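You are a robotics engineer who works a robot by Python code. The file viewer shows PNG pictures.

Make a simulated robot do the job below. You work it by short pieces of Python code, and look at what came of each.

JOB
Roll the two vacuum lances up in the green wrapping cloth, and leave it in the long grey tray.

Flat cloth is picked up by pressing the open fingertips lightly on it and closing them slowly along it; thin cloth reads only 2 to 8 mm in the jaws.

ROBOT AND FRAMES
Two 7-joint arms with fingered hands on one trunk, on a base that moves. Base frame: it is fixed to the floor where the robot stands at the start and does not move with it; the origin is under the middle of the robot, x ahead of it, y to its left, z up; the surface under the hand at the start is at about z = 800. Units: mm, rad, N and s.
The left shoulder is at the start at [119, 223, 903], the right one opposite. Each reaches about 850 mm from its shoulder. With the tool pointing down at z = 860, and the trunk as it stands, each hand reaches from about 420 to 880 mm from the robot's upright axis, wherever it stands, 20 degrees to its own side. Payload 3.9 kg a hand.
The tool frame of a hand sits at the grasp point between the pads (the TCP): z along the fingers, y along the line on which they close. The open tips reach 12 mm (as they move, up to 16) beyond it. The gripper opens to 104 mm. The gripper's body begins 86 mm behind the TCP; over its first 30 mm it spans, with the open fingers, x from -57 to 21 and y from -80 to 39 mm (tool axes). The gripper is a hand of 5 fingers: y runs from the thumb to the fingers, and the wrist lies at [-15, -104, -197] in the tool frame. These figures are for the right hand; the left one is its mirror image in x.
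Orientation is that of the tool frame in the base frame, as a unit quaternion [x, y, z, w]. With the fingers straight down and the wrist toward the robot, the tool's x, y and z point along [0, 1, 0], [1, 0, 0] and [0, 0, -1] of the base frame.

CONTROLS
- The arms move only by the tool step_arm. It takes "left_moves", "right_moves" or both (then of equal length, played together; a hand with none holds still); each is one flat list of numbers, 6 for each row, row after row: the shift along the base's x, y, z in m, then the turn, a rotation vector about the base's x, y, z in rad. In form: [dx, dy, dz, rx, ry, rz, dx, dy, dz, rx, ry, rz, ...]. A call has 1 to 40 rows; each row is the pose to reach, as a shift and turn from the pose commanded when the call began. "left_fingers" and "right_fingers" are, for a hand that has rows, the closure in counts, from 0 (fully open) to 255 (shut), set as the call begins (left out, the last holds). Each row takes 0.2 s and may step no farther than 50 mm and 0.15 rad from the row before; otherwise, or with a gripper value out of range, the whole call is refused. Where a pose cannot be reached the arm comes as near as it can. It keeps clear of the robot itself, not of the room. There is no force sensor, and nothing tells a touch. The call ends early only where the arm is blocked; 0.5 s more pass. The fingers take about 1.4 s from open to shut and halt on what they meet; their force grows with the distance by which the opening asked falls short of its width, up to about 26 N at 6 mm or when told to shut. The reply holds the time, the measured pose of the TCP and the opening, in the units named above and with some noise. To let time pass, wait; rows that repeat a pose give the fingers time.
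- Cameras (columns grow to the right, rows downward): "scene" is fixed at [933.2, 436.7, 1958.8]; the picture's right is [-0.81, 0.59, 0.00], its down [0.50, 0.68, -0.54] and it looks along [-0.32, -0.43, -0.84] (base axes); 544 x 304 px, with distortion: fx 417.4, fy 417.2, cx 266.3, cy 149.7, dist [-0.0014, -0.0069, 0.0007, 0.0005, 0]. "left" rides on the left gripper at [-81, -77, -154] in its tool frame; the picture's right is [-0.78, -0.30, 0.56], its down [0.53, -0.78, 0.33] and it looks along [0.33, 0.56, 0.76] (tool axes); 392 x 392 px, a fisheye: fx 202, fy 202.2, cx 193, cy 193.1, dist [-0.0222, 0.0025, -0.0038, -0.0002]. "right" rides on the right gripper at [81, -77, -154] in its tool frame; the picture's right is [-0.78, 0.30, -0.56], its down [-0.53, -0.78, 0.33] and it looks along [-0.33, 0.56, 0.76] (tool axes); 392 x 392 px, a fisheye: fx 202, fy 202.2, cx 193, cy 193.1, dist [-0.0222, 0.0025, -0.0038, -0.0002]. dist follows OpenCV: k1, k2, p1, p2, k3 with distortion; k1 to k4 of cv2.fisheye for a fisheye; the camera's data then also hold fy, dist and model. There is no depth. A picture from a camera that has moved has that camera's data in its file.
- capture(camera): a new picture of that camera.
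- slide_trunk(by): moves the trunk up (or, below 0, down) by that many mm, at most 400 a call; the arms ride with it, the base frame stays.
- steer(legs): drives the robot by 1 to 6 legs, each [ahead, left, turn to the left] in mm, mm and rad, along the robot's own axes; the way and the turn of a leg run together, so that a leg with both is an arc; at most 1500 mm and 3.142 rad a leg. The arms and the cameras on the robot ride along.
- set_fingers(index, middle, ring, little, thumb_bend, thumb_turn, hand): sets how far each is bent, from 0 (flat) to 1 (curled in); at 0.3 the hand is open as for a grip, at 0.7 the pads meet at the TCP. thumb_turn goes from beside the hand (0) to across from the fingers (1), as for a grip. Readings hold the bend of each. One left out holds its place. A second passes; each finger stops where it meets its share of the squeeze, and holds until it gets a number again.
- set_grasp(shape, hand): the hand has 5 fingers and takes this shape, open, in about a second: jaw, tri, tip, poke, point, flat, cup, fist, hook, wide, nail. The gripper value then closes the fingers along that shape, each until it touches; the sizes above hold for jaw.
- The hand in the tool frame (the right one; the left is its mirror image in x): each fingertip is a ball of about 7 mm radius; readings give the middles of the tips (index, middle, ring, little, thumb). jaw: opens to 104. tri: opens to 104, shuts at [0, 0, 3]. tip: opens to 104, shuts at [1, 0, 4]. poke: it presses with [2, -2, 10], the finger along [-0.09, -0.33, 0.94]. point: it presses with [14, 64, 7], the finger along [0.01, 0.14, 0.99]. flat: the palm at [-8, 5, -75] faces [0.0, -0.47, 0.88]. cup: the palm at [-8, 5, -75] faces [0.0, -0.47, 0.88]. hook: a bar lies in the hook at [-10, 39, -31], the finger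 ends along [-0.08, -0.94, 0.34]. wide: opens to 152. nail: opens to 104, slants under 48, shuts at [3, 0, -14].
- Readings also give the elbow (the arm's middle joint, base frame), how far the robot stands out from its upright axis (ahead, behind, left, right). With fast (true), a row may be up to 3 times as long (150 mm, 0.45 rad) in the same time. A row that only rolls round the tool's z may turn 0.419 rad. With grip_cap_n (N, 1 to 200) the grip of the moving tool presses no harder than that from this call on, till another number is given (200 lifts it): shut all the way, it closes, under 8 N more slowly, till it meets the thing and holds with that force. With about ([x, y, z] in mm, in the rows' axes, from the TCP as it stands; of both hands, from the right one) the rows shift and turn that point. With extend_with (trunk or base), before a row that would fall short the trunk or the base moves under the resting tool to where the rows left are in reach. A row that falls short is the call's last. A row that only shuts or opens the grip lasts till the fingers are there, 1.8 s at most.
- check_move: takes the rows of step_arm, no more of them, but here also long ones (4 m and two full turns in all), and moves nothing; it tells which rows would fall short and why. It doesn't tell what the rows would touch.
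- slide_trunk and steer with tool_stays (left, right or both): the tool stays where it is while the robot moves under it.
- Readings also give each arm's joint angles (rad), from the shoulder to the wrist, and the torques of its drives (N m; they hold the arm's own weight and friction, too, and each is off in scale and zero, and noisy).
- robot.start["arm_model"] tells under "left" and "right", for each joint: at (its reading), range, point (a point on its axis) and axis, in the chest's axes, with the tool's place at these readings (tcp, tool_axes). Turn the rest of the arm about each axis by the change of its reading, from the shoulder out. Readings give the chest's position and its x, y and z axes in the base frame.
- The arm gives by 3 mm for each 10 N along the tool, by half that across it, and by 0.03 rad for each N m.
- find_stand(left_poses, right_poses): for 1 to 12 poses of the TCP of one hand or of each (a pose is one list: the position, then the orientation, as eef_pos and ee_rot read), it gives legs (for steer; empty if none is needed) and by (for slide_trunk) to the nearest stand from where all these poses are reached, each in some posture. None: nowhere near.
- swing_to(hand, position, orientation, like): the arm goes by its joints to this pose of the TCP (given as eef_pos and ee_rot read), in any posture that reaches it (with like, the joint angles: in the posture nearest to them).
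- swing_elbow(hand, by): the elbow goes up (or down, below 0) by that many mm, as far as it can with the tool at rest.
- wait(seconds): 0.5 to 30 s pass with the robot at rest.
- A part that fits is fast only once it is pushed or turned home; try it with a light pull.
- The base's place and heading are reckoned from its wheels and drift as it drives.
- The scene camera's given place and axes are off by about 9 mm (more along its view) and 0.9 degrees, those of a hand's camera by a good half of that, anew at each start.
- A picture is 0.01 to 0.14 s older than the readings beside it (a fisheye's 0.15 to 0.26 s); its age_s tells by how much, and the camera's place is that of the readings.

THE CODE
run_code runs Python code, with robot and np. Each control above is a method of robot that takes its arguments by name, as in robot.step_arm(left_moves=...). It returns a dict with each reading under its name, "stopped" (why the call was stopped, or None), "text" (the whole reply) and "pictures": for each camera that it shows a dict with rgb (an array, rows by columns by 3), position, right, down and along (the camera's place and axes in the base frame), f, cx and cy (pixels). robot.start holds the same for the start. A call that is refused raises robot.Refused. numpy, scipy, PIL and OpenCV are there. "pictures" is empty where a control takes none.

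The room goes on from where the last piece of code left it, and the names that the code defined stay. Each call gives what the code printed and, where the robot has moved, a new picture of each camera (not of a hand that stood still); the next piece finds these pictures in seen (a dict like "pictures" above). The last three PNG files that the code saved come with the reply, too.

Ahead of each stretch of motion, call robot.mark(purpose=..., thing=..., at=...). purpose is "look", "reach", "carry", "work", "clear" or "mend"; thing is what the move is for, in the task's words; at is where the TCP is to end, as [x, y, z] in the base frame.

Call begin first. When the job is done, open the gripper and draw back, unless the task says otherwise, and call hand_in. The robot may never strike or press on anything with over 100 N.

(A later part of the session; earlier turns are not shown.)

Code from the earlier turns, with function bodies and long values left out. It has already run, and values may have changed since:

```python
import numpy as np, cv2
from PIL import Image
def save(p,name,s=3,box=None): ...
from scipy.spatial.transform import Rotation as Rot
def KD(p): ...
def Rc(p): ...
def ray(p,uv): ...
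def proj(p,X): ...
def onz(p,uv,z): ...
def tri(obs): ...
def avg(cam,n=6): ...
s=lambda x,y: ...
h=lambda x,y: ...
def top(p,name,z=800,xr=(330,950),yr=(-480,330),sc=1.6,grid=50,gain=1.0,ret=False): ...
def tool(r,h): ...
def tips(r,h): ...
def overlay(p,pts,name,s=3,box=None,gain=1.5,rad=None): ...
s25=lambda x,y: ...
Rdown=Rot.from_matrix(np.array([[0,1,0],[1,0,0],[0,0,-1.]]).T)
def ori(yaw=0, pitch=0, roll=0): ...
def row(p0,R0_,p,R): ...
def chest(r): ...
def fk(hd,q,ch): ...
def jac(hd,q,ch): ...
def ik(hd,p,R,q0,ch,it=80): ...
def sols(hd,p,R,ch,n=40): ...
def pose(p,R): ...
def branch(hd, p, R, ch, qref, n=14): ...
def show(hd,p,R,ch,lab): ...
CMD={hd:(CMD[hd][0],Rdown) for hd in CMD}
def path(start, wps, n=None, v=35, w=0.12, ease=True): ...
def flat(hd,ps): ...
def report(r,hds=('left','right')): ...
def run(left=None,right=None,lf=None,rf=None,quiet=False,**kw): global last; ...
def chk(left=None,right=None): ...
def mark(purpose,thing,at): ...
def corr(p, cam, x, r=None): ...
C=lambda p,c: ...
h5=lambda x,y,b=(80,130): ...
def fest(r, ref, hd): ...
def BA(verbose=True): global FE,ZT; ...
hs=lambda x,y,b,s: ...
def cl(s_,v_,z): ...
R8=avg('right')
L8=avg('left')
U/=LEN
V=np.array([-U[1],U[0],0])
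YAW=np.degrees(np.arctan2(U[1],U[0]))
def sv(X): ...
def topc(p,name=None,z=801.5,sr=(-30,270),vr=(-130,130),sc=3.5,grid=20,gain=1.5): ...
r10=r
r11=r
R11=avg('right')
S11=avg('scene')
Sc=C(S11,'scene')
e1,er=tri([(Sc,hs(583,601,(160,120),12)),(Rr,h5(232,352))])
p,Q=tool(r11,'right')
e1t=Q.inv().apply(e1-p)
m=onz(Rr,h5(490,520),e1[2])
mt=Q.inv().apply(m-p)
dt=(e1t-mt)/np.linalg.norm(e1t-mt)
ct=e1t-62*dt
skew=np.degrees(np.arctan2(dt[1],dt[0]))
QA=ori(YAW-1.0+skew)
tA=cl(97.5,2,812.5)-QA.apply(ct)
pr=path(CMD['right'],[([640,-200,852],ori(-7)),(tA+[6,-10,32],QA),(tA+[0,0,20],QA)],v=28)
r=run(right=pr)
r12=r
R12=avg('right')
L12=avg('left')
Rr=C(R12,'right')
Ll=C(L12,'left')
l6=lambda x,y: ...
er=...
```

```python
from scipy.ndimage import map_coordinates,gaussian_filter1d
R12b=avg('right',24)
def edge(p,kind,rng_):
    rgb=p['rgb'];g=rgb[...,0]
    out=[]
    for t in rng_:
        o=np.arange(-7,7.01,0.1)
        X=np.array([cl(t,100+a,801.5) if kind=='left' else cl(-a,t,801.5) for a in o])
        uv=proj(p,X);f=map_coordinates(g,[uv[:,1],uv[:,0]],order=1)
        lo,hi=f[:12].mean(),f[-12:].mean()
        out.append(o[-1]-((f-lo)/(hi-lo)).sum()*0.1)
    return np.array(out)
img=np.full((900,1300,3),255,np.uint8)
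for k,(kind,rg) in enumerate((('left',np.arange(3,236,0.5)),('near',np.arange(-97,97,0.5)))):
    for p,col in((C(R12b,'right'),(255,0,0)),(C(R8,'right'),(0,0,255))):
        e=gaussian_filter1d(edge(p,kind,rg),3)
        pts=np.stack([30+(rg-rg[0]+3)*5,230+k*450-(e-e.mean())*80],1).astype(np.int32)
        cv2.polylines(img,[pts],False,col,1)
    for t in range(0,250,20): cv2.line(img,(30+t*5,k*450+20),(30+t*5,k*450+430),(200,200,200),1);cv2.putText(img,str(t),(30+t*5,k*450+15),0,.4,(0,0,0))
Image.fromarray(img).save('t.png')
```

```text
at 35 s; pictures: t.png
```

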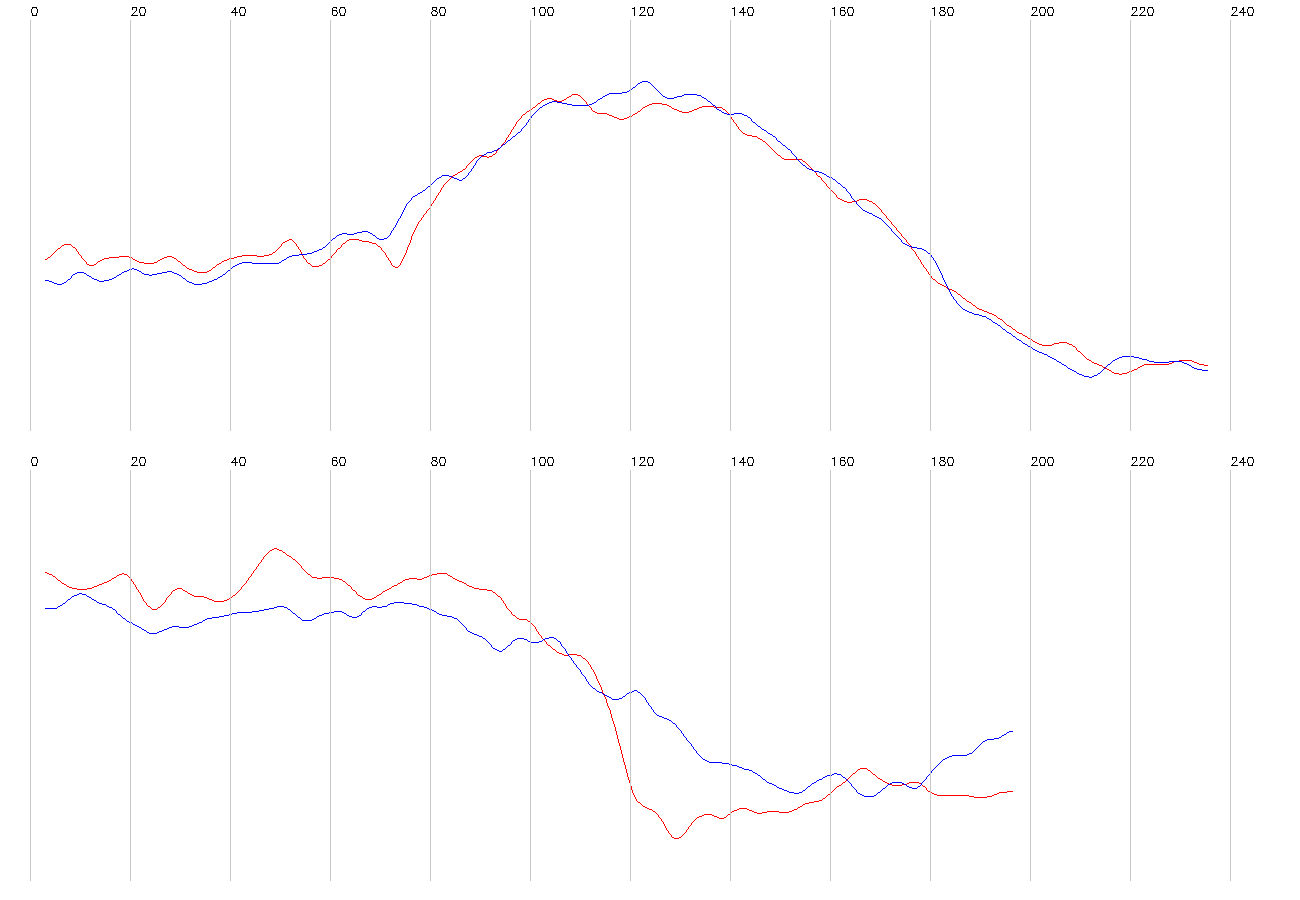

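```python
L12b=avg('left',24)
def edge2(p,kind,rng_,hw=4.5):
    rgb=p['rgb'];g=(rgb[...,0]+rgb[...,2]+0.5*rgb[...,1])
    out=[]
    for t in rng_:
        c0=0
        for it in range(2):
            o=c0+np.arange(-hw,hw+.01,0.1)
            X=np.array([{'left':cl(t,100+a,801.5),'near':cl(-a,t,801.5),'far':cl(239+a,t,801.5),'right':cl(t,-100-a,801.5)}[kind] for a in o[[0,-1]]])
            X=X[0]+np.linspace(0,1,len(o))[:,None]*(X[1]-X[0])
            uv=proj(p,X);f=map_coordinates(g,[uv[:,1],uv[:,0]],order=1)
            lo,hi=f[:10].mean(),f[-10:].mean()
            c0=np.clip(o[-1]-((f-lo)/(hi-lo)).sum()*0.1,-6,6)
        out.append(c0)
    return np.array(out)
rg=np.arange(3,236,0.5)
E=[edge2(p,'left',rg) for p in (C(R12b,'right'),C(R8,'right'),C(L12b,'left'),C(L8,'left'))]
def pl_fit(e,N,L=239.):
    kn=np.linspace(0,L,N+1);B=np.stack([np.interp(rg,kn,np.eye(N+1)[i]) for i in range(N+1)],1)
    c=np.linalg.lstsq(B,e,rcond=None)[0];return np.std(e-B@c)
def poly_fit(e,N):
    return np.std(e-np.polynomial.Chebyshev.fit(rg,e,N)(rg))
Em=gaussian_filter1d(np.mean(E,0),3)
np.set_printoptions(precision=3)
for N in range(4,17): print(N,round(pl_fit(Em,N),4),round(poly_fit(Em,N),4),[round(pl_fit(gaussian_filter1d(e,3),N),3) for e in E])
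np.set_printoptions(precision=2)
img=np.full((700,1300,3),255,np.uint8)
for e,col in zip(E+[Em],((255,0,0),(0,0,255),(0,160,0),(200,150,0),(0,0,0))):
    e=gaussian_filter1d(e,3);pts=np.stack([30+rg*5,350-(e-e.mean())*140],1).astype(np.int32);cv2.polylines(img,[pts],False,col,2 if col==(0,0,0) else 1)
for t in range(0,250,20): cv2.line(img,(30+t*5,20),(30+t*5,690),(200,200,200),1);cv2.putText(img,str(t),(30+t*5,15),0,.4,(0,0,0))
Image.fromarray(img).save('t.png')
```

```text
4 0.2072 0.1922 [np.float64(0.224), np.float64(0.198), np.float64(0.314), np.float64(0.343)]
5 0.1411 0.1407 [np.float64(0.133), np.float64(0.148), np.float64(0.267), np.float64(0.317)]
6 0.1206 0.0848 [np.float64(0.139), np.float64(0.096), np.float64(0.285), np.float64(0.272)]
7 0.0911 0.082 [np.float64(0.11), np.float64(0.068), np.float64(0.247), np.float64(0.27)]
8 0.0985 0.0766 [np.float64(0.112), np.float64(0.069), np.float64(0.277), np.float64(0.244)]
9 0.0883 0.0764 [np.float64(0.108), np.float64(0.062), np.float64(0.248), np.float64(0.258)]
10 0.0757 0.0763 [np.float64(0.097), np.float64(0.057), np.float64(0.233), np.float64(0.228)]
11 0.0823 0.0763 [np.float64(0.107), np.float64(0.06), np.float64(0.25), np.float64(0.261)]
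12 0.0743 0.0758 [np.float64(0.094), np.float64(0.053), np.float64(0.227), np.float64(0.217)]
13 0.0723 0.0756 [np.float64(0.096), np.float64(0.049), np.float64(0.224), np.float64(0.217)]
14 0.0706 0.0744 [np.float64(0.095), np.float64(0.046), np.float64(0.209), np.float64(0.216)]
15 0.0675 0.0735 [np.float64(0.093), np.float64(0.043), np.float64(0.189), np.float64(0.205)]
16 0.0727 0.0699 [np.float64(0.097), np.float64(0.043), np.float64(0.151), np.float64(0.214)]
at 35 s; pictures: t.png
```

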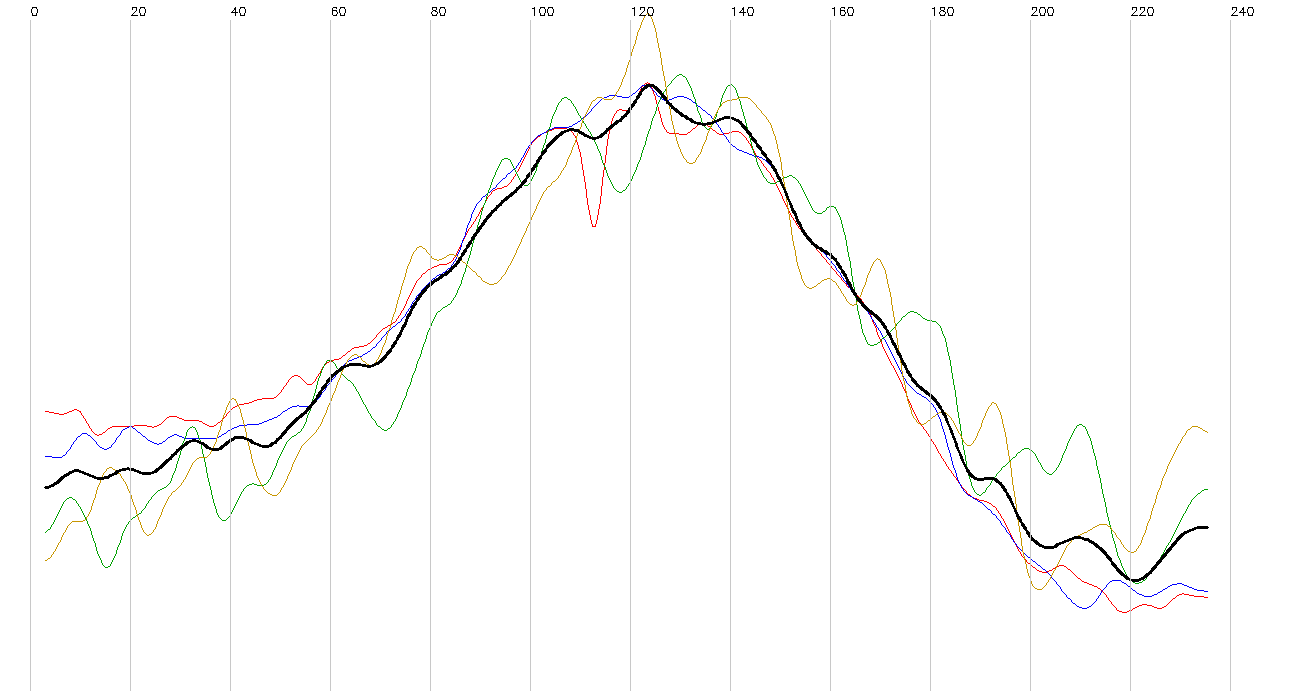

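```python
p,Q=CMD['right']
pd=p+[1.2,0.8,0];pd[2]=817.5
mark('carry','short vacuum lance',pd)
r=run(right=path(CMD['right'],[(pd,Q)],v=7))
print('F',fest(r,r12,'right'))
mark('clear','short vacuum lance',pd+[0,0,35])
r=robot.set_fingers(index=0.58,middle=0.58,thumb_bend=0.63,hand='right'); report(r,['right'])
def hori(hd,yaw=0,roll=0,pitch=0):
    # yaw (wrist outward), roll (wrist outward) and then pitch about the cloth's cross axis
    sg=1 if hd=='right' else -1
    return Rot.from_euler('z',YAW,degrees=True)*Rot.from_euler('y',pitch,degrees=True)*Rot.from_euler('z',sg*yaw,degrees=True)*Rot.from_euler('x',sg*roll,degrees=True)*Rdown
for yw,rl,vv in((12,6,76),(15,7,76),(20,7,76)):
    W={}
    for hd,sg in(('left',1),('right',-1)):
        W[hd]=[(cl(*((95,0) if hd=='right' else (60,200)),870),CMD[hd][1]),(cl(12,sg*vv,850),hori(hd,yw,rl)),(cl(16,sg*vv,815),hori(hd,yw,rl)),(cl(40,sg*vv,845),hori(hd,yw,rl,10)),(cl(130,sg*vv,840),hori(hd,yw,rl,35))]
    print(yw,rl,vv,sv(W['right'][2][0]+W['right'][2][1].apply([81,-77,-154])));chk(left=W['left'],right=W['right'])
```

```text
t 35.8 stopped None
right pos [538.8 -29.6 817.2] err [ 0.01  0.08 -0.3 ] roterr [-0.24  0.09 -0.31] grip 12.4 
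   q [2.499, 0.414, -1.778, 1.984, -1.768, 1.417, -1.499] tau [13.48, -0.3, 6.2, -3.14, -0.81, -0.09, -0.12] elbow [386.0, -337.8, 1058.4]
   tips [[7.4, 10.9, 1.5], [-8.8, 10.0, -1.4], [-28.3, 21.1, 0.1], [-42.4, 22.5, -12.8], [1.8, -16.0, 4.8]] bend [0.7, 0.71, 0.6, 0.6, 0.69, 1.0]
F -0.02810846293246578
t 37.1 stopped None
right pos [539.1 -29.4 817.4] err [ 0.31  0.28 -0.1 ] roterr [-0.24  0.09 -0.31] grip 27.4 
   q [2.499, 0.414, -1.778, 1.983, -1.768, 1.417, -1.501] tau [13.83, 0.26, 6.06, -2.94, -0.77, 0.04, -0.05] elbow [386.0, -337.8, 1058.4]
   tips [[5.3, 22.7, 3.7], [-9.7, 23.1, 1.8], [-28.3, 21.1, 0.1], [-42.4, 22.5, -12.8], [-2.2, -19.6, 4.2]] bend [0.59, 0.59, 0.6, 0.6, 0.63, 1.0]
12 6 76 [-72.72 -28.96 976.62]
every row is in reach
left fingertips at the last pose, as now bent (base frame): [[593.0, 27.0, 823.0], [597.0, 43.0, 819.0], [602.0, 58.0, 819.0], [614.0, 73.0, 824.0], [550.0, 48.0, 855.0]]
right fingertips at the last pose, as now bent (base frame): [[580.0, -103.0, 827.0], [581.0, -119.0, 824.0], [581.0, -137.0, 823.0], [591.0, -153.0, 829.0], [546.0, -116.0, 848.0]]
15 7 76 [-74.33 -36.4  977.72]
every row is in reach
left fingertips at the last pose, as now bent (base frame): [[593.0, 25.0, 823.0], [597.0, 41.0, 819.0], [603.0, 56.0, 818.0], [615.0, 71.0, 823.0], [551.0, 49.0, 854.0]]
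right fingertips at the last pose, as now bent (base frame): [[580.0, -102.0, 827.0], [581.0, -117.0, 824.0], [582.0, -135.0, 822.0], [592.0, -152.0, 828.0], [546.0, -116.0, 848.0]]
20 7 76 [-77.43 -44.42 977.72]
every row is in reach
left fingertips at the last pose, as now bent (base frame): [[591.0, 23.0, 824.0], [597.0, 38.0, 819.0], [604.0, 53.0, 817.0], [617.0, 67.0, 821.0], [551.0, 52.0, 854.0]]
right fingertips at the last pose, as now bent (base frame): [[579.0, -100.0, 828.0], [582.0, -115.0, 824.0], [584.0, -133.0, 821.0], [595.0, -149.0, 826.0], [546.0, -118.0, 847.0]]
at 37 s; pictures: scene, right
```

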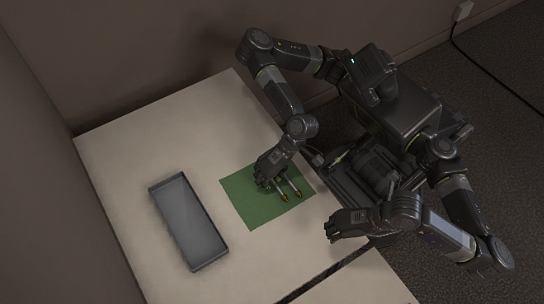

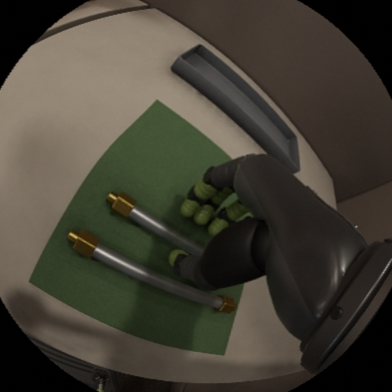

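```python
p,Q=CMD['right']
mark('clear','short vacuum lance',p+[0,0,26])
r=run(right=[(p+[0,0,z],Q) for z in(6,16,26)],quiet=True)
YW,RL,VV=13,6,75
pr=path(CMD['right'],[(cl(60,-40,856),hori('right',7,3,-1)),(cl(13,-VV,836),hori('right',YW,RL,-2))],n=14)
pl=path(CMD['left'],[(cl(25,130,862),hori('left',22,4,-1)),(cl(13,VV,836),hori('left',YW,RL,-2))],n=14)
t=chk(left=pl,right=pr)
if 'short' not in t:
    mark('reach','green wrapping cloth',pr[-1][0])
    r=run(left=pl,right=pr,rf=157,lf=157);r13=r
    R13=avg('right');L13=avg('left')
    save(R13,'r.png',3);save(L13,'l.png',3)
    print(sv(tips(r,'right')),sv(tips(r,'left')))
    Image.fromarray(np.hstack([topc(C(L13,'left'),z=812,sc=3,sr=(-40,160)),topc(C(R13,'right'),z=812,sc=3,sr=(-40,160))])).save('t.png')
```

```text
every row is in reach
left fingertips at the last pose, as now bent (base frame): [[483.0, 34.0, 834.0], [489.0, 50.0, 833.0], [494.0, 65.0, 835.0], [500.0, 80.0, 846.0], [430.0, 57.0, 833.0]]
right fingertips at the last pose, as now bent (base frame): [[470.0, -91.0, 834.0], [472.0, -109.0, 833.0], [472.0, -126.0, 835.0], [476.0, -142.0, 846.0], [430.0, -106.0, 833.0]]
t 42.3 stopped None
left pos [456.7  48.5 836.9] err [-1.8   0.62  0.9 ] roterr [-0.13  0.03 -0.06] grip 41.4 
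   q [2.138, 0.656, -1.225, 2.311, 1.321, -1.576, 1.367] tau [11.0, -1.49, 6.17, -2.61, -0.84, 0.46, -0.12] elbow [385.9, 406.0, 952.6]
   tips [[-6.3, 26.3, 4.0], [11.3, 26.9, 4.7], [27.3, 28.1, -0.2], [42.7, 29.1, -11.8], [-0.3, -28.3, 3.0]] bend [0.55, 0.55, 0.55, 0.55, 0.53, 1.0]
right pos [ 446.7 -102.8  836.2] err [ 0.45 -1.18  0.2 ] roterr [-0.06 -0.32 -0.23] grip 40.2 
   q [2.613, 0.834, -1.688, 2.412, -1.696, 1.328, -1.613] tau [9.84, -2.25, 5.18, -3.54, -0.74, -0.22, -0.07] elbow [310.0, -452.6, 1039.6]
   tips [[5.4, 26.9, 4.8], [-11.1, 27.1, 3.1], [-27.6, 27.6, -0.2], [-43.0, 30.3, -13.3], [-0.2, -27.1, 2.5]] bend [0.55, 0.55, 0.54, 0.55, 0.54, 1.0]
[[  38.63  -64.47  833.  ]
 [  42.49  -80.61  833.13]
 [  46.61  -96.84  834.87]
 [  52.46 -112.5   846.54]
 [ -12.78  -82.07  832.63]] [[ 35.37  63.01 834.44]
 [ 39.97  79.85 832.03]
 [ 44.74  95.58 835.35]
 [ 49.1  111.48 845.4 ]
 [-16.43  81.26 832.98]]
at 42 s; pictures: scene, right, left, r.png, l.png, t.png
```

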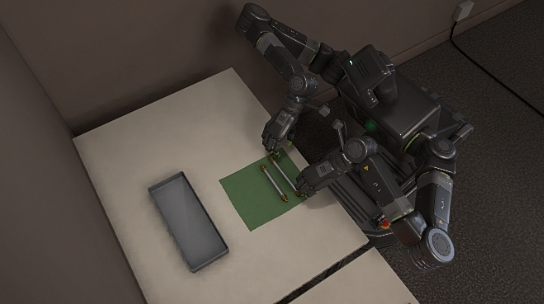

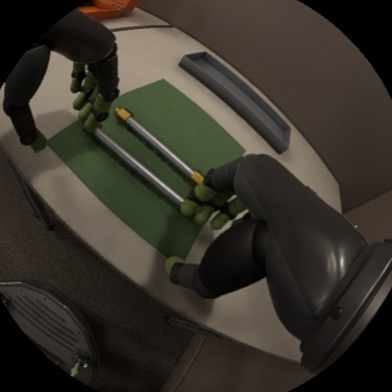

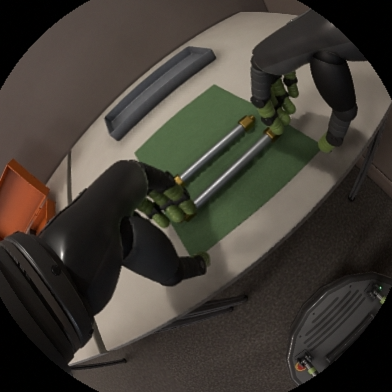

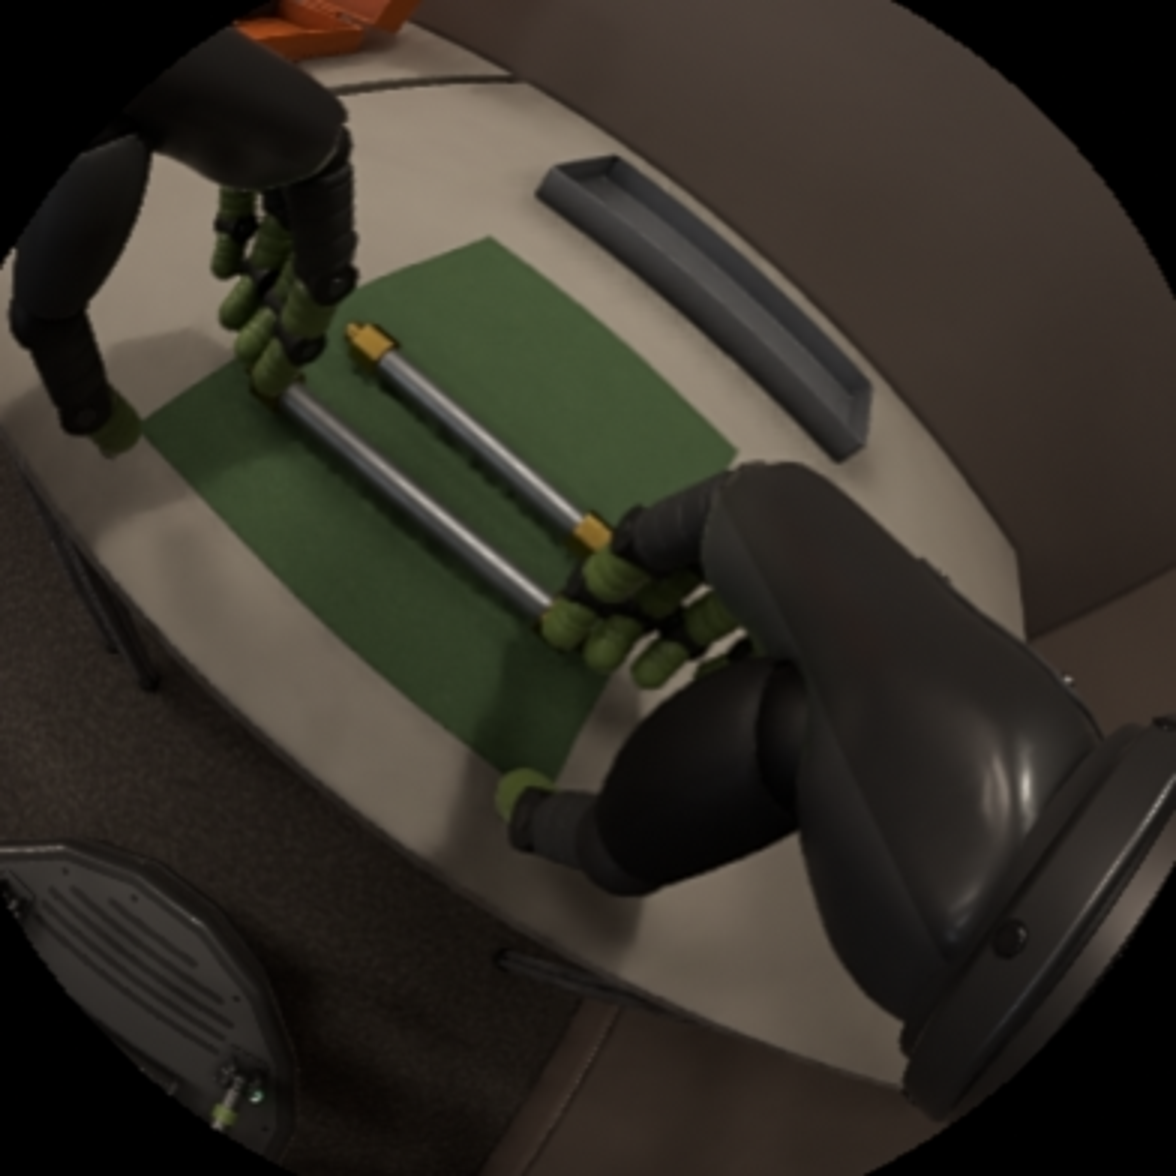

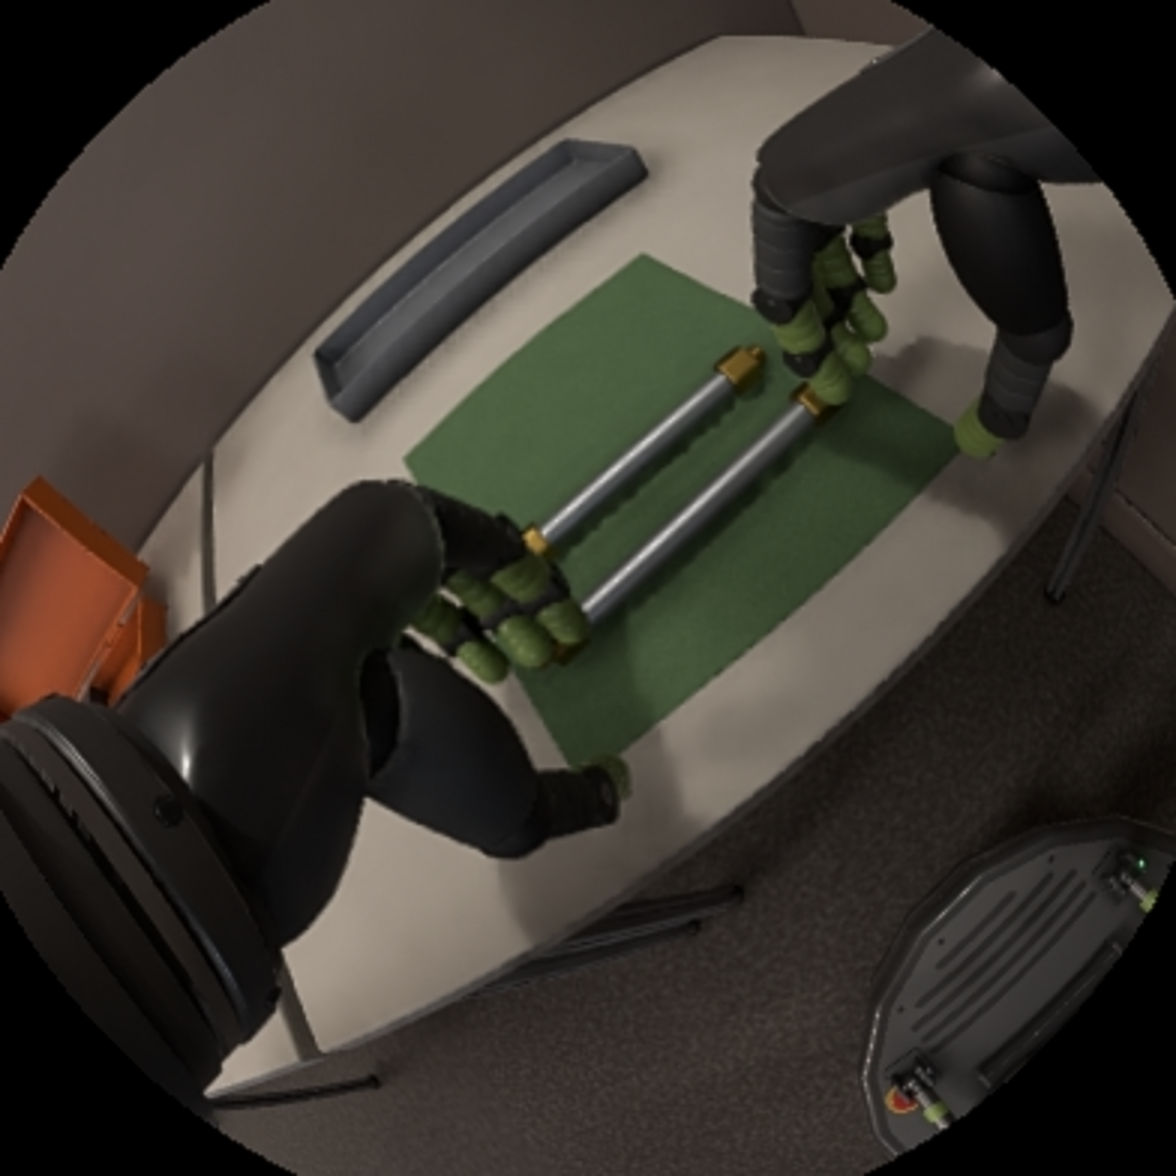

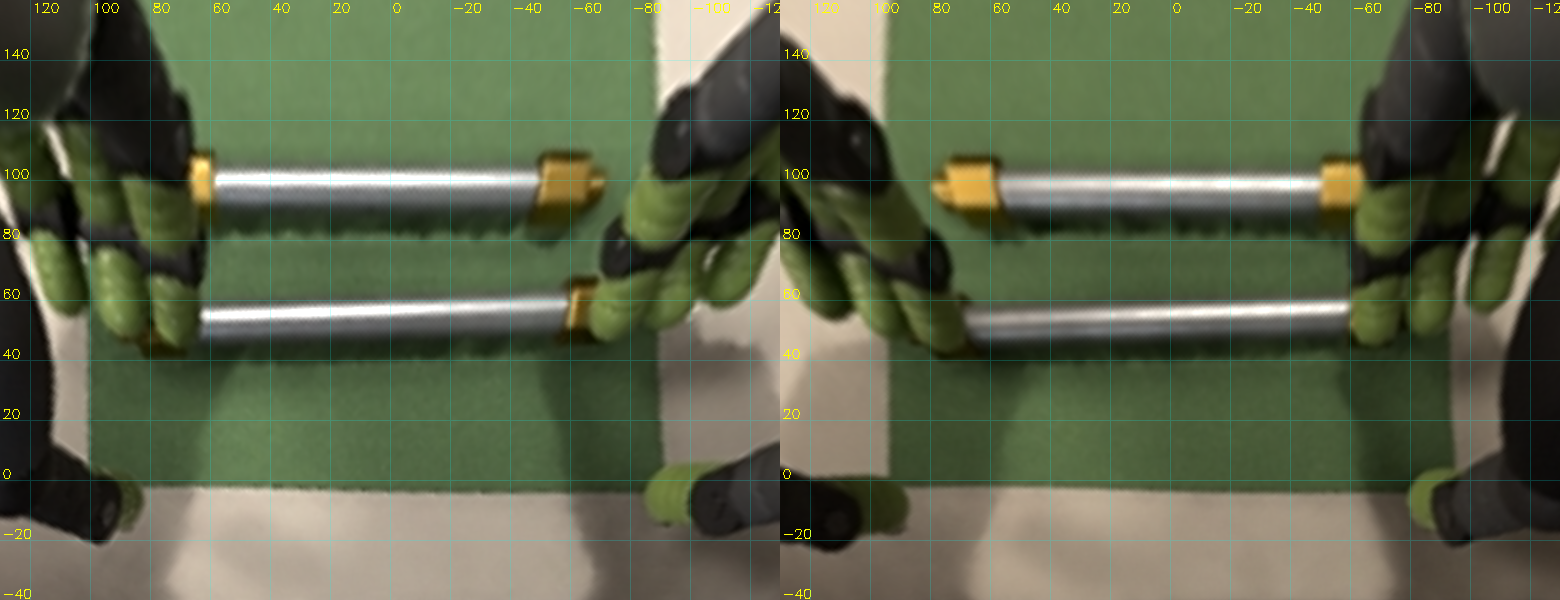

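```python
SG={'left':1,'right':-1}
def thumb_y(val): return -(7.5+ (255-val)/255*51.5)
def by_thumb(hd,s_,z,val,pitch,v_=None):
    R=hori(hd,YW,RL,pitch); t=np.array([0,thumb_y(val),3.0])
    return (cl(s_,SG[hd]*(81.5 if v_ is None else v_),z)-R.apply(t),R)
W={hd:path(CMD[hd],[by_thumb(hd,-2,828,250,-7,79),by_thumb(hd,3.5,819,250,-10,79),by_thumb(hd,3.5,813,250,-10,79)],n=7) for hd in SG}
t=chk(left=W['left'],right=W['right'])
if 'short' not in t:
    mark('mend','green wrapping cloth',W['right'][-1][0])
    r=run(left=W['left'],right=W['right'],rf=250,lf=250);r14=r
    print('F',fest(r,r13,'left'),fest(r,r13,'right'))
    print(sv(tips(r,'right')),sv(tips(r,'left')))
def views(n=4,name='v.png',box=(60,60,332,332),s_=3.5,gain=1.6):
    global Rv,Lv,Sv
    Rv=C(avg('right',n),'right');Lv=C(avg('left',n),'left');Sv=C(avg('scene',n),'scene')
    a=overlay(Lv,None,None,s_,(392-box[2],box[1],392-box[0],box[3]),gain=gain);b=overlay(Rv,None,None,s_,box,gain=gain*1.15)
    Image.fromarray(np.hstack([a,b])).save(name)
views(box=(0,50,272,322))
```

```text
right hand would fall short: row 6, 7 (row 6: joint 4 at its end (1 is at the shoulder); short by 7.0 mm and 0.017 rad; the last pose is in reach with the trunk moved by -50.0 mm; with extend_with the robot looks for a place from which the rows are in reach)
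left fingertips at the last pose, as now bent (base frame): [[480.0, 37.0, 819.0], [486.0, 53.0, 818.0], [491.0, 68.0, 821.0], [496.0, 85.0, 832.0], [431.0, 59.0, 810.0]]
right fingertips at the last pose, as now bent (base frame): [[471.0, -94.0, 819.0], [473.0, -111.0, 819.0], [477.0, -128.0, 821.0], [479.0, -143.0, 833.0], [418.0, -108.0, 810.0]]
at 42 s; pictures: scene, v.png
```

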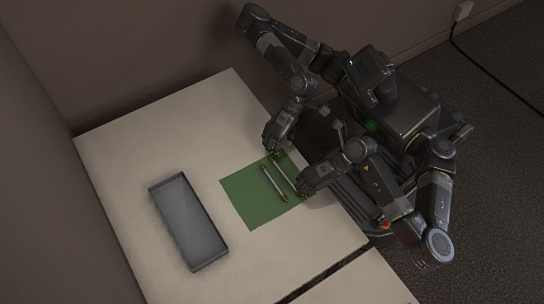

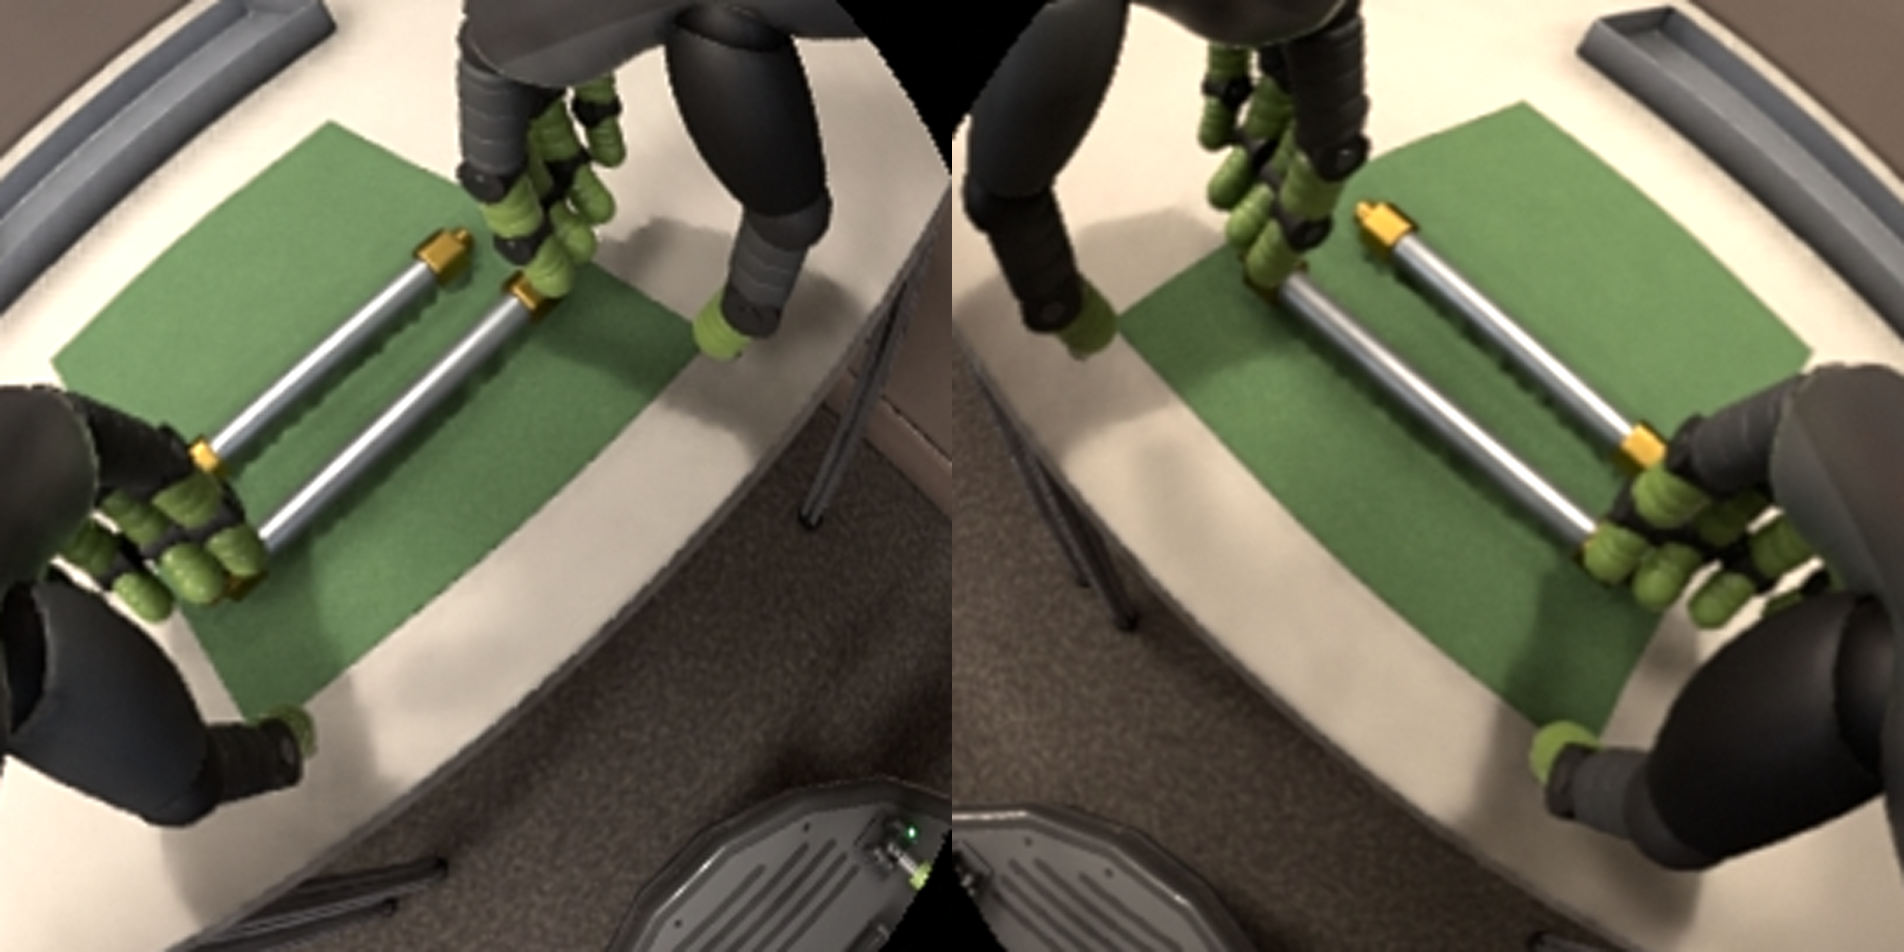

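```python
W={hd:path(CMD[hd],[by_thumb(hd,1,828,250,-5,79),by_thumb(hd,4.5,819,250,-6,79),by_thumb(hd,4.5,813,250,-6,79)],n=7) for hd in SG}
t=chk(left=W['left']+[by_thumb('left',4.5,809,250,-6,75)],right=W['right']+[by_thumb('right',4.5,809,250,-6,75)])
if 'short' not in t:
    mark('mend','green wrapping cloth',W['right'][-1][0])
    r=run(left=W['left'],right=W['right'],rf=250,lf=250);r14=r
    print('F',fest(r,r13,'left'),fest(r,r13,'right'))
    print(sv(tips(r,'right')),sv(tips(r,'left')))
views(box=(0,50,272,322))
```

```text
every row is in reach
left fingertips at the last pose, as now bent (base frame): [[481.0, 33.0, 813.0], [487.0, 49.0, 811.0], [492.0, 64.0, 814.0], [497.0, 80.0, 825.0], [431.0, 55.0, 808.0]]
right fingertips at the last pose, as now bent (base frame): [[472.0, -90.0, 813.0], [475.0, -107.0, 812.0], [478.0, -124.0, 814.0], [481.0, -139.0, 826.0], [419.0, -104.0, 808.0]]
t 44.2 stopped None
left pos [457.3  49.8 818.4] err [-0.9  -0.51  1.56] roterr [ 0.08  0.09 -0.2 ] grip 5.1 
   q [2.098, 0.668, -1.265, 2.389, 1.192, -1.567, 1.41] tau [11.64, -1.32, 6.68, -2.16, -0.82, 0.28, -0.07] elbow [386.6, 409.5, 943.8]
   tips [[-6.4, 7.9, 4.1], [11.4, 8.1, 3.5], [26.8, 8.7, 0.1], [42.4, 10.8, -12.7], [-0.6, -10.5, 2.9]] bend [0.7, 0.7, 0.69, 0.69, 0.67, 1.0]
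right pos [ 446.8 -103.2  817.7] err [1.24 0.76 0.86] roterr [-0.11  0.22 -0.24] grip 6.1 
   q [2.573, 0.836, -1.719, 2.489, -1.84, 1.333, -1.529] tau [10.12, -2.15, 5.09, -2.99, -0.78, -0.11, -0.08] elbow [314.4, -451.4, 1032.6]
   tips [[5.8, 6.1, 3.2], [-10.5, 9.6, 3.0], [-27.5, 9.1, -0.1], [-43.1, 11.5, -12.5], [1.3, -6.5, 2.2]] bend [0.71, 0.7, 0.69, 0.69, 0.67, 1.0]
F 0.19946331580739451 -0.015658694222855672
[[  18.51  -69.24  815.58]
 [  25.63  -84.3   814.83]
 [  28.8  -101.21  816.51]
 [  33.74 -117.05  827.81]
 [   7.24  -76.49  814.98]] [[ 18.11  68.4  815.63]
 [ 22.47  85.65 814.83]
 [ 26.42 100.77 817.03]
 [ 31.14 116.68 828.69]
 [  1.57  78.34 814.52]]
at 44 s; pictures: scene, right, left, v.png
```

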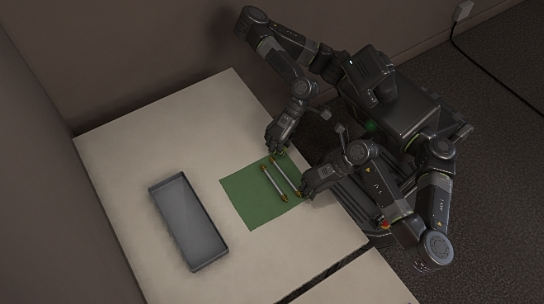

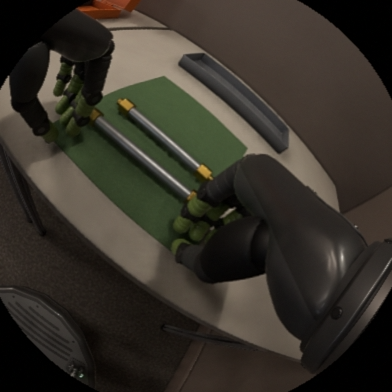

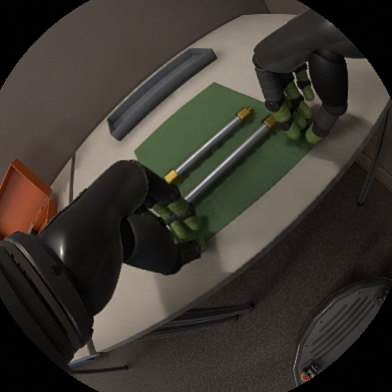

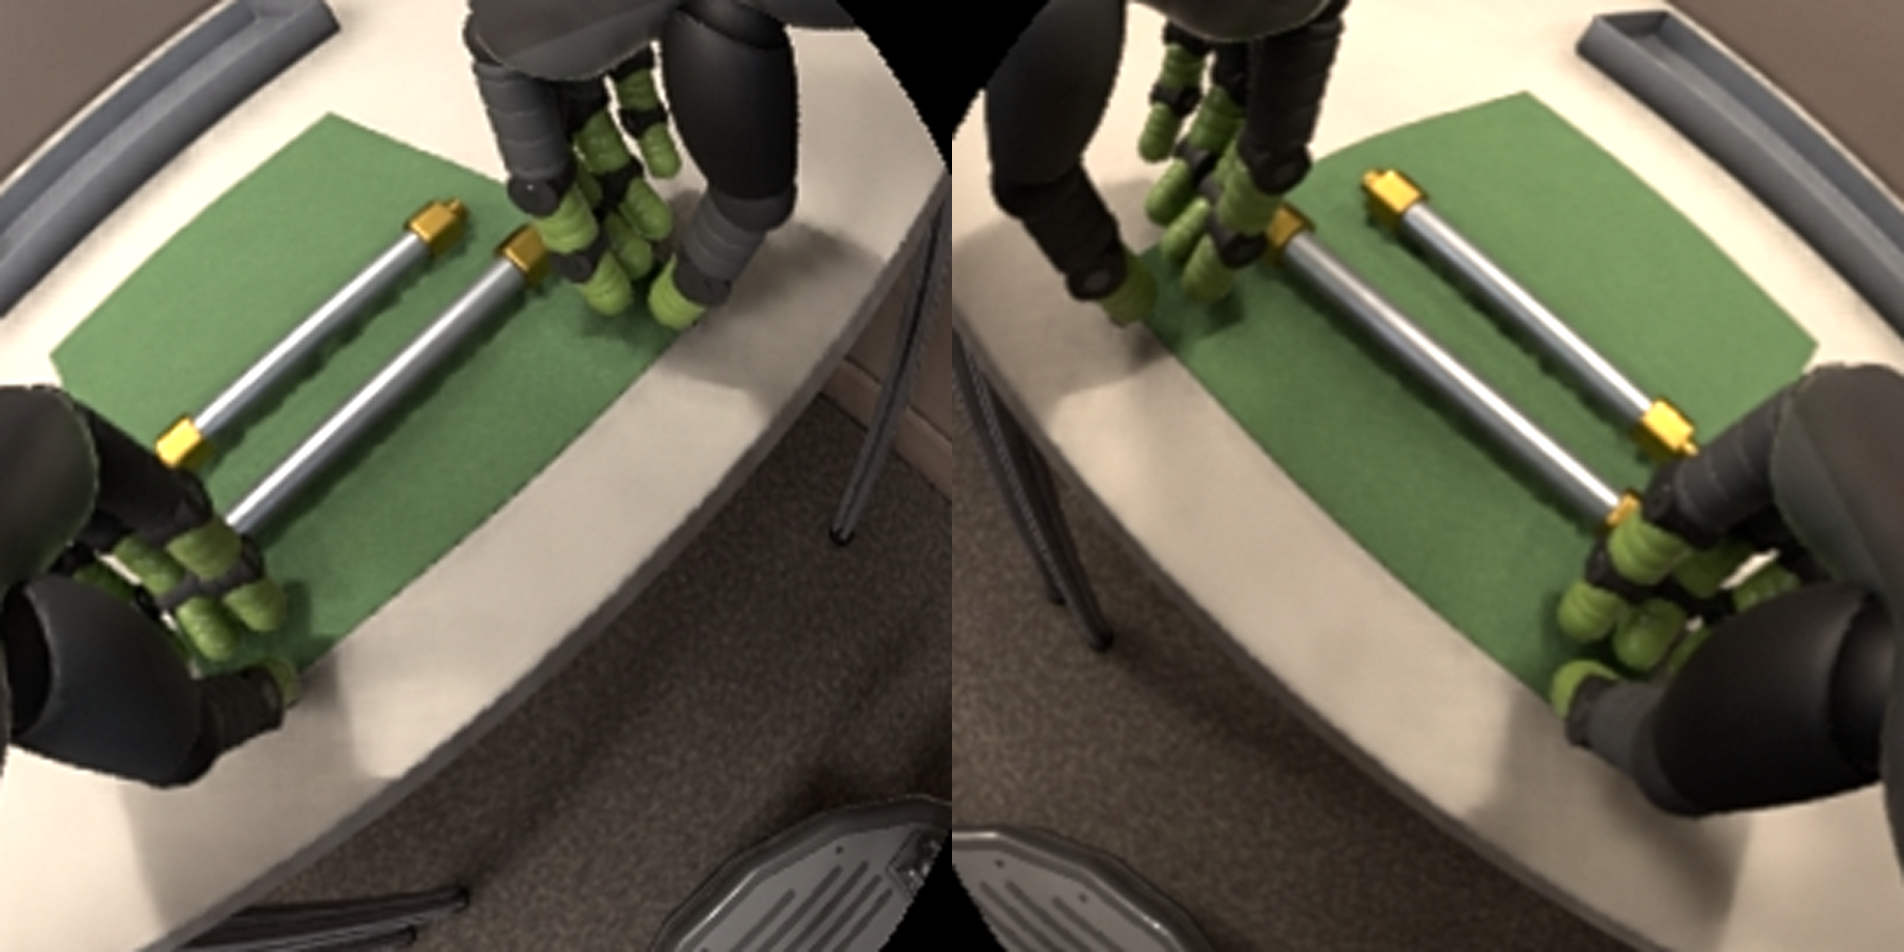

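```python
def shift(hd,ds=0,dv=0,dz=0,base=None):
    p,Q=base or CMD[hd]; return (p+U*ds+V*dv*SG[hd]+[0,0,dz],Q)
W={'left':[shift('left',3,0,-1.5),shift('left',4,0,-3),shift('left',4,0,-4.2)],'right':[shift('right',1,0,-1.5),shift('right',1,0,-3),shift('right',1,0,-4.2)]}
mark('mend','green wrapping cloth',W['right'][-1][0])
r=run(left=W['left'],right=W['right']);r15=r
print('F',fest(r,r14,'left'),fest(r,r14,'right'))
print(sv(tips(r,'right')),sv(tips(r,'left')))
```

```text
t 45.2 stopped None
left pos [462.6  51.6 814. ] err [0.41 1.62 1.36] roterr [ 0.08  0.09 -0.2 ] grip 1.9 
   q [2.086, 0.677, -1.288, 2.382, 1.169, -1.545, 1.401] tau [10.58, -0.36, 5.83, -1.72, -0.8, 0.3, -0.08] elbow [381.9, 410.6, 938.9]
   tips [[-6.4, 7.9, 4.1], [11.4, 8.1, 3.5], [26.8, 8.7, 0.1], [42.4, 10.8, -12.7], [0.0, -8.2, 2.8]] bend [0.69, 0.69, 0.69, 0.69, 0.69, 1.0]
right pos [ 446.5 -104.6  814.1] err [-0.06 -0.56  1.46] roterr [-0.11  0.22 -0.24] grip 2.9 
   q [2.557, 0.838, -1.731, 2.494, -1.864, 1.328, -1.522] tau [9.6, -2.01, 5.04, -3.23, -0.77, -0.11, -0.07] elbow [316.5, -453.9, 1028.3]
   tips [[5.6, 7.3, 4.8], [-11.2, 7.6, 3.9], [-27.5, 9.1, -0.1], [-43.1, 11.5, -12.5], [-0.5, -7.6, 3.2]] bend [0.69, 0.69, 0.69, 0.69, 0.69, 1.0]
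F 0.6653184577388199 0.11840201068776632
[[  19.66  -70.43  810.5 ]
 [  23.73  -86.75  810.09]
 [  28.61 -102.63  812.91]
 [  33.55 -118.47  824.21]
 [   6.48  -79.8   810.14]] [[ 23.24  70.62 811.23]
 [ 27.6   87.88 810.43]
 [ 31.56 102.99 812.63]
 [ 36.28 118.91 824.29]
 [  9.06  80.63 810.4 ]]
at 45 s; pictures: scene, right, left
```

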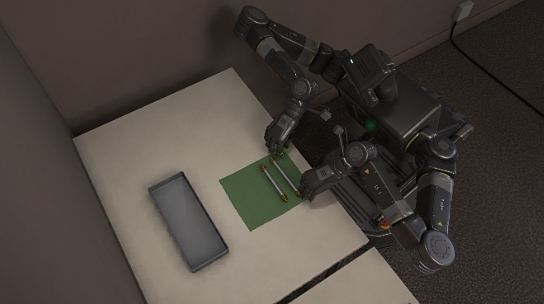

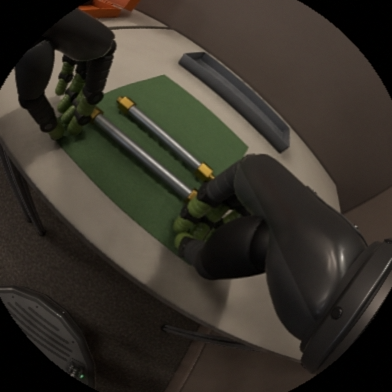

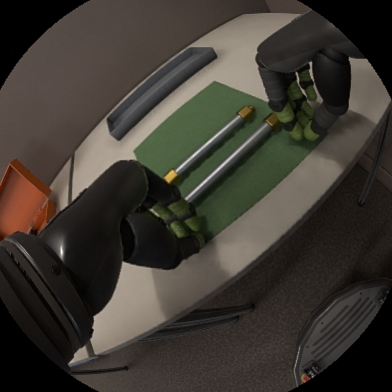

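```python
W={'left':[shift('left',-1.5,0,-2)],'right':[shift('right',0.5,0,-2)]}
r=run(left=W['left'],right=W['right']);r16=r
print('F',fest(r,r15,'left'),fest(r,r15,'right'))
print(sv(tips(r,'right')),sv(tips(r,'left')))
views(box=(0,50,272,322))
```

```text
t 45.9 stopped None
left pos [458.7  51.5 812.7] err [-1.99  1.4   2.06] roterr [ 0.14 -0.   -0.19] grip 2.8 
   q [2.084, 0.679, -1.288, 2.388, 1.166, -1.546, 1.405] tau [10.04, -0.56, 5.25, -1.97, -0.34, 0.12, -0.17] elbow [384.2, 415.3, 940.4]
   tips [[-6.4, 7.9, 4.1], [11.4, 8.1, 3.5], [26.8, 8.7, 0.1], [42.4, 10.8, -12.7], [-0.5, -8.2, 1.5]] bend [0.69, 0.69, 0.69, 0.69, 0.69, 1.0]
right pos [ 447.  -104.1  812.3] err [-0.06 -0.02  1.66] roterr [-0.11  0.22 -0.24] grip 3.1 
   q [2.552, 0.838, -1.735, 2.492, -1.871, 1.326, -1.522] tau [8.18, -3.0, 3.67, -2.77, -0.44, -0.02, -0.15] elbow [319.5, -454.3, 1032.7]
   tips [[5.6, 7.3, 4.8], [-11.2, 7.6, 3.9], [-27.5, 9.1, -0.1], [-43.1, 11.5, -12.5], [-0.5, -7.6, 3.2]] bend [0.69, 0.69, 0.69, 0.69, 0.69, 1.0]
F 3.387929998684357 3.203852835319247
[[  20.12  -69.89  808.7 ]
 [  24.19  -86.21  808.29]
 [  29.07 -102.09  811.11]
 [  34.01 -117.93  822.41]
 [   6.94  -79.26  808.34]] [[ 19.37  70.21 809.93]
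 [ 23.73  87.46 809.16]
 [ 27.68 102.58 811.39]
 [ 32.38 118.48 823.07]
 [  4.97  79.86 810.42]]
at 46 s; pictures: scene, v.png
```

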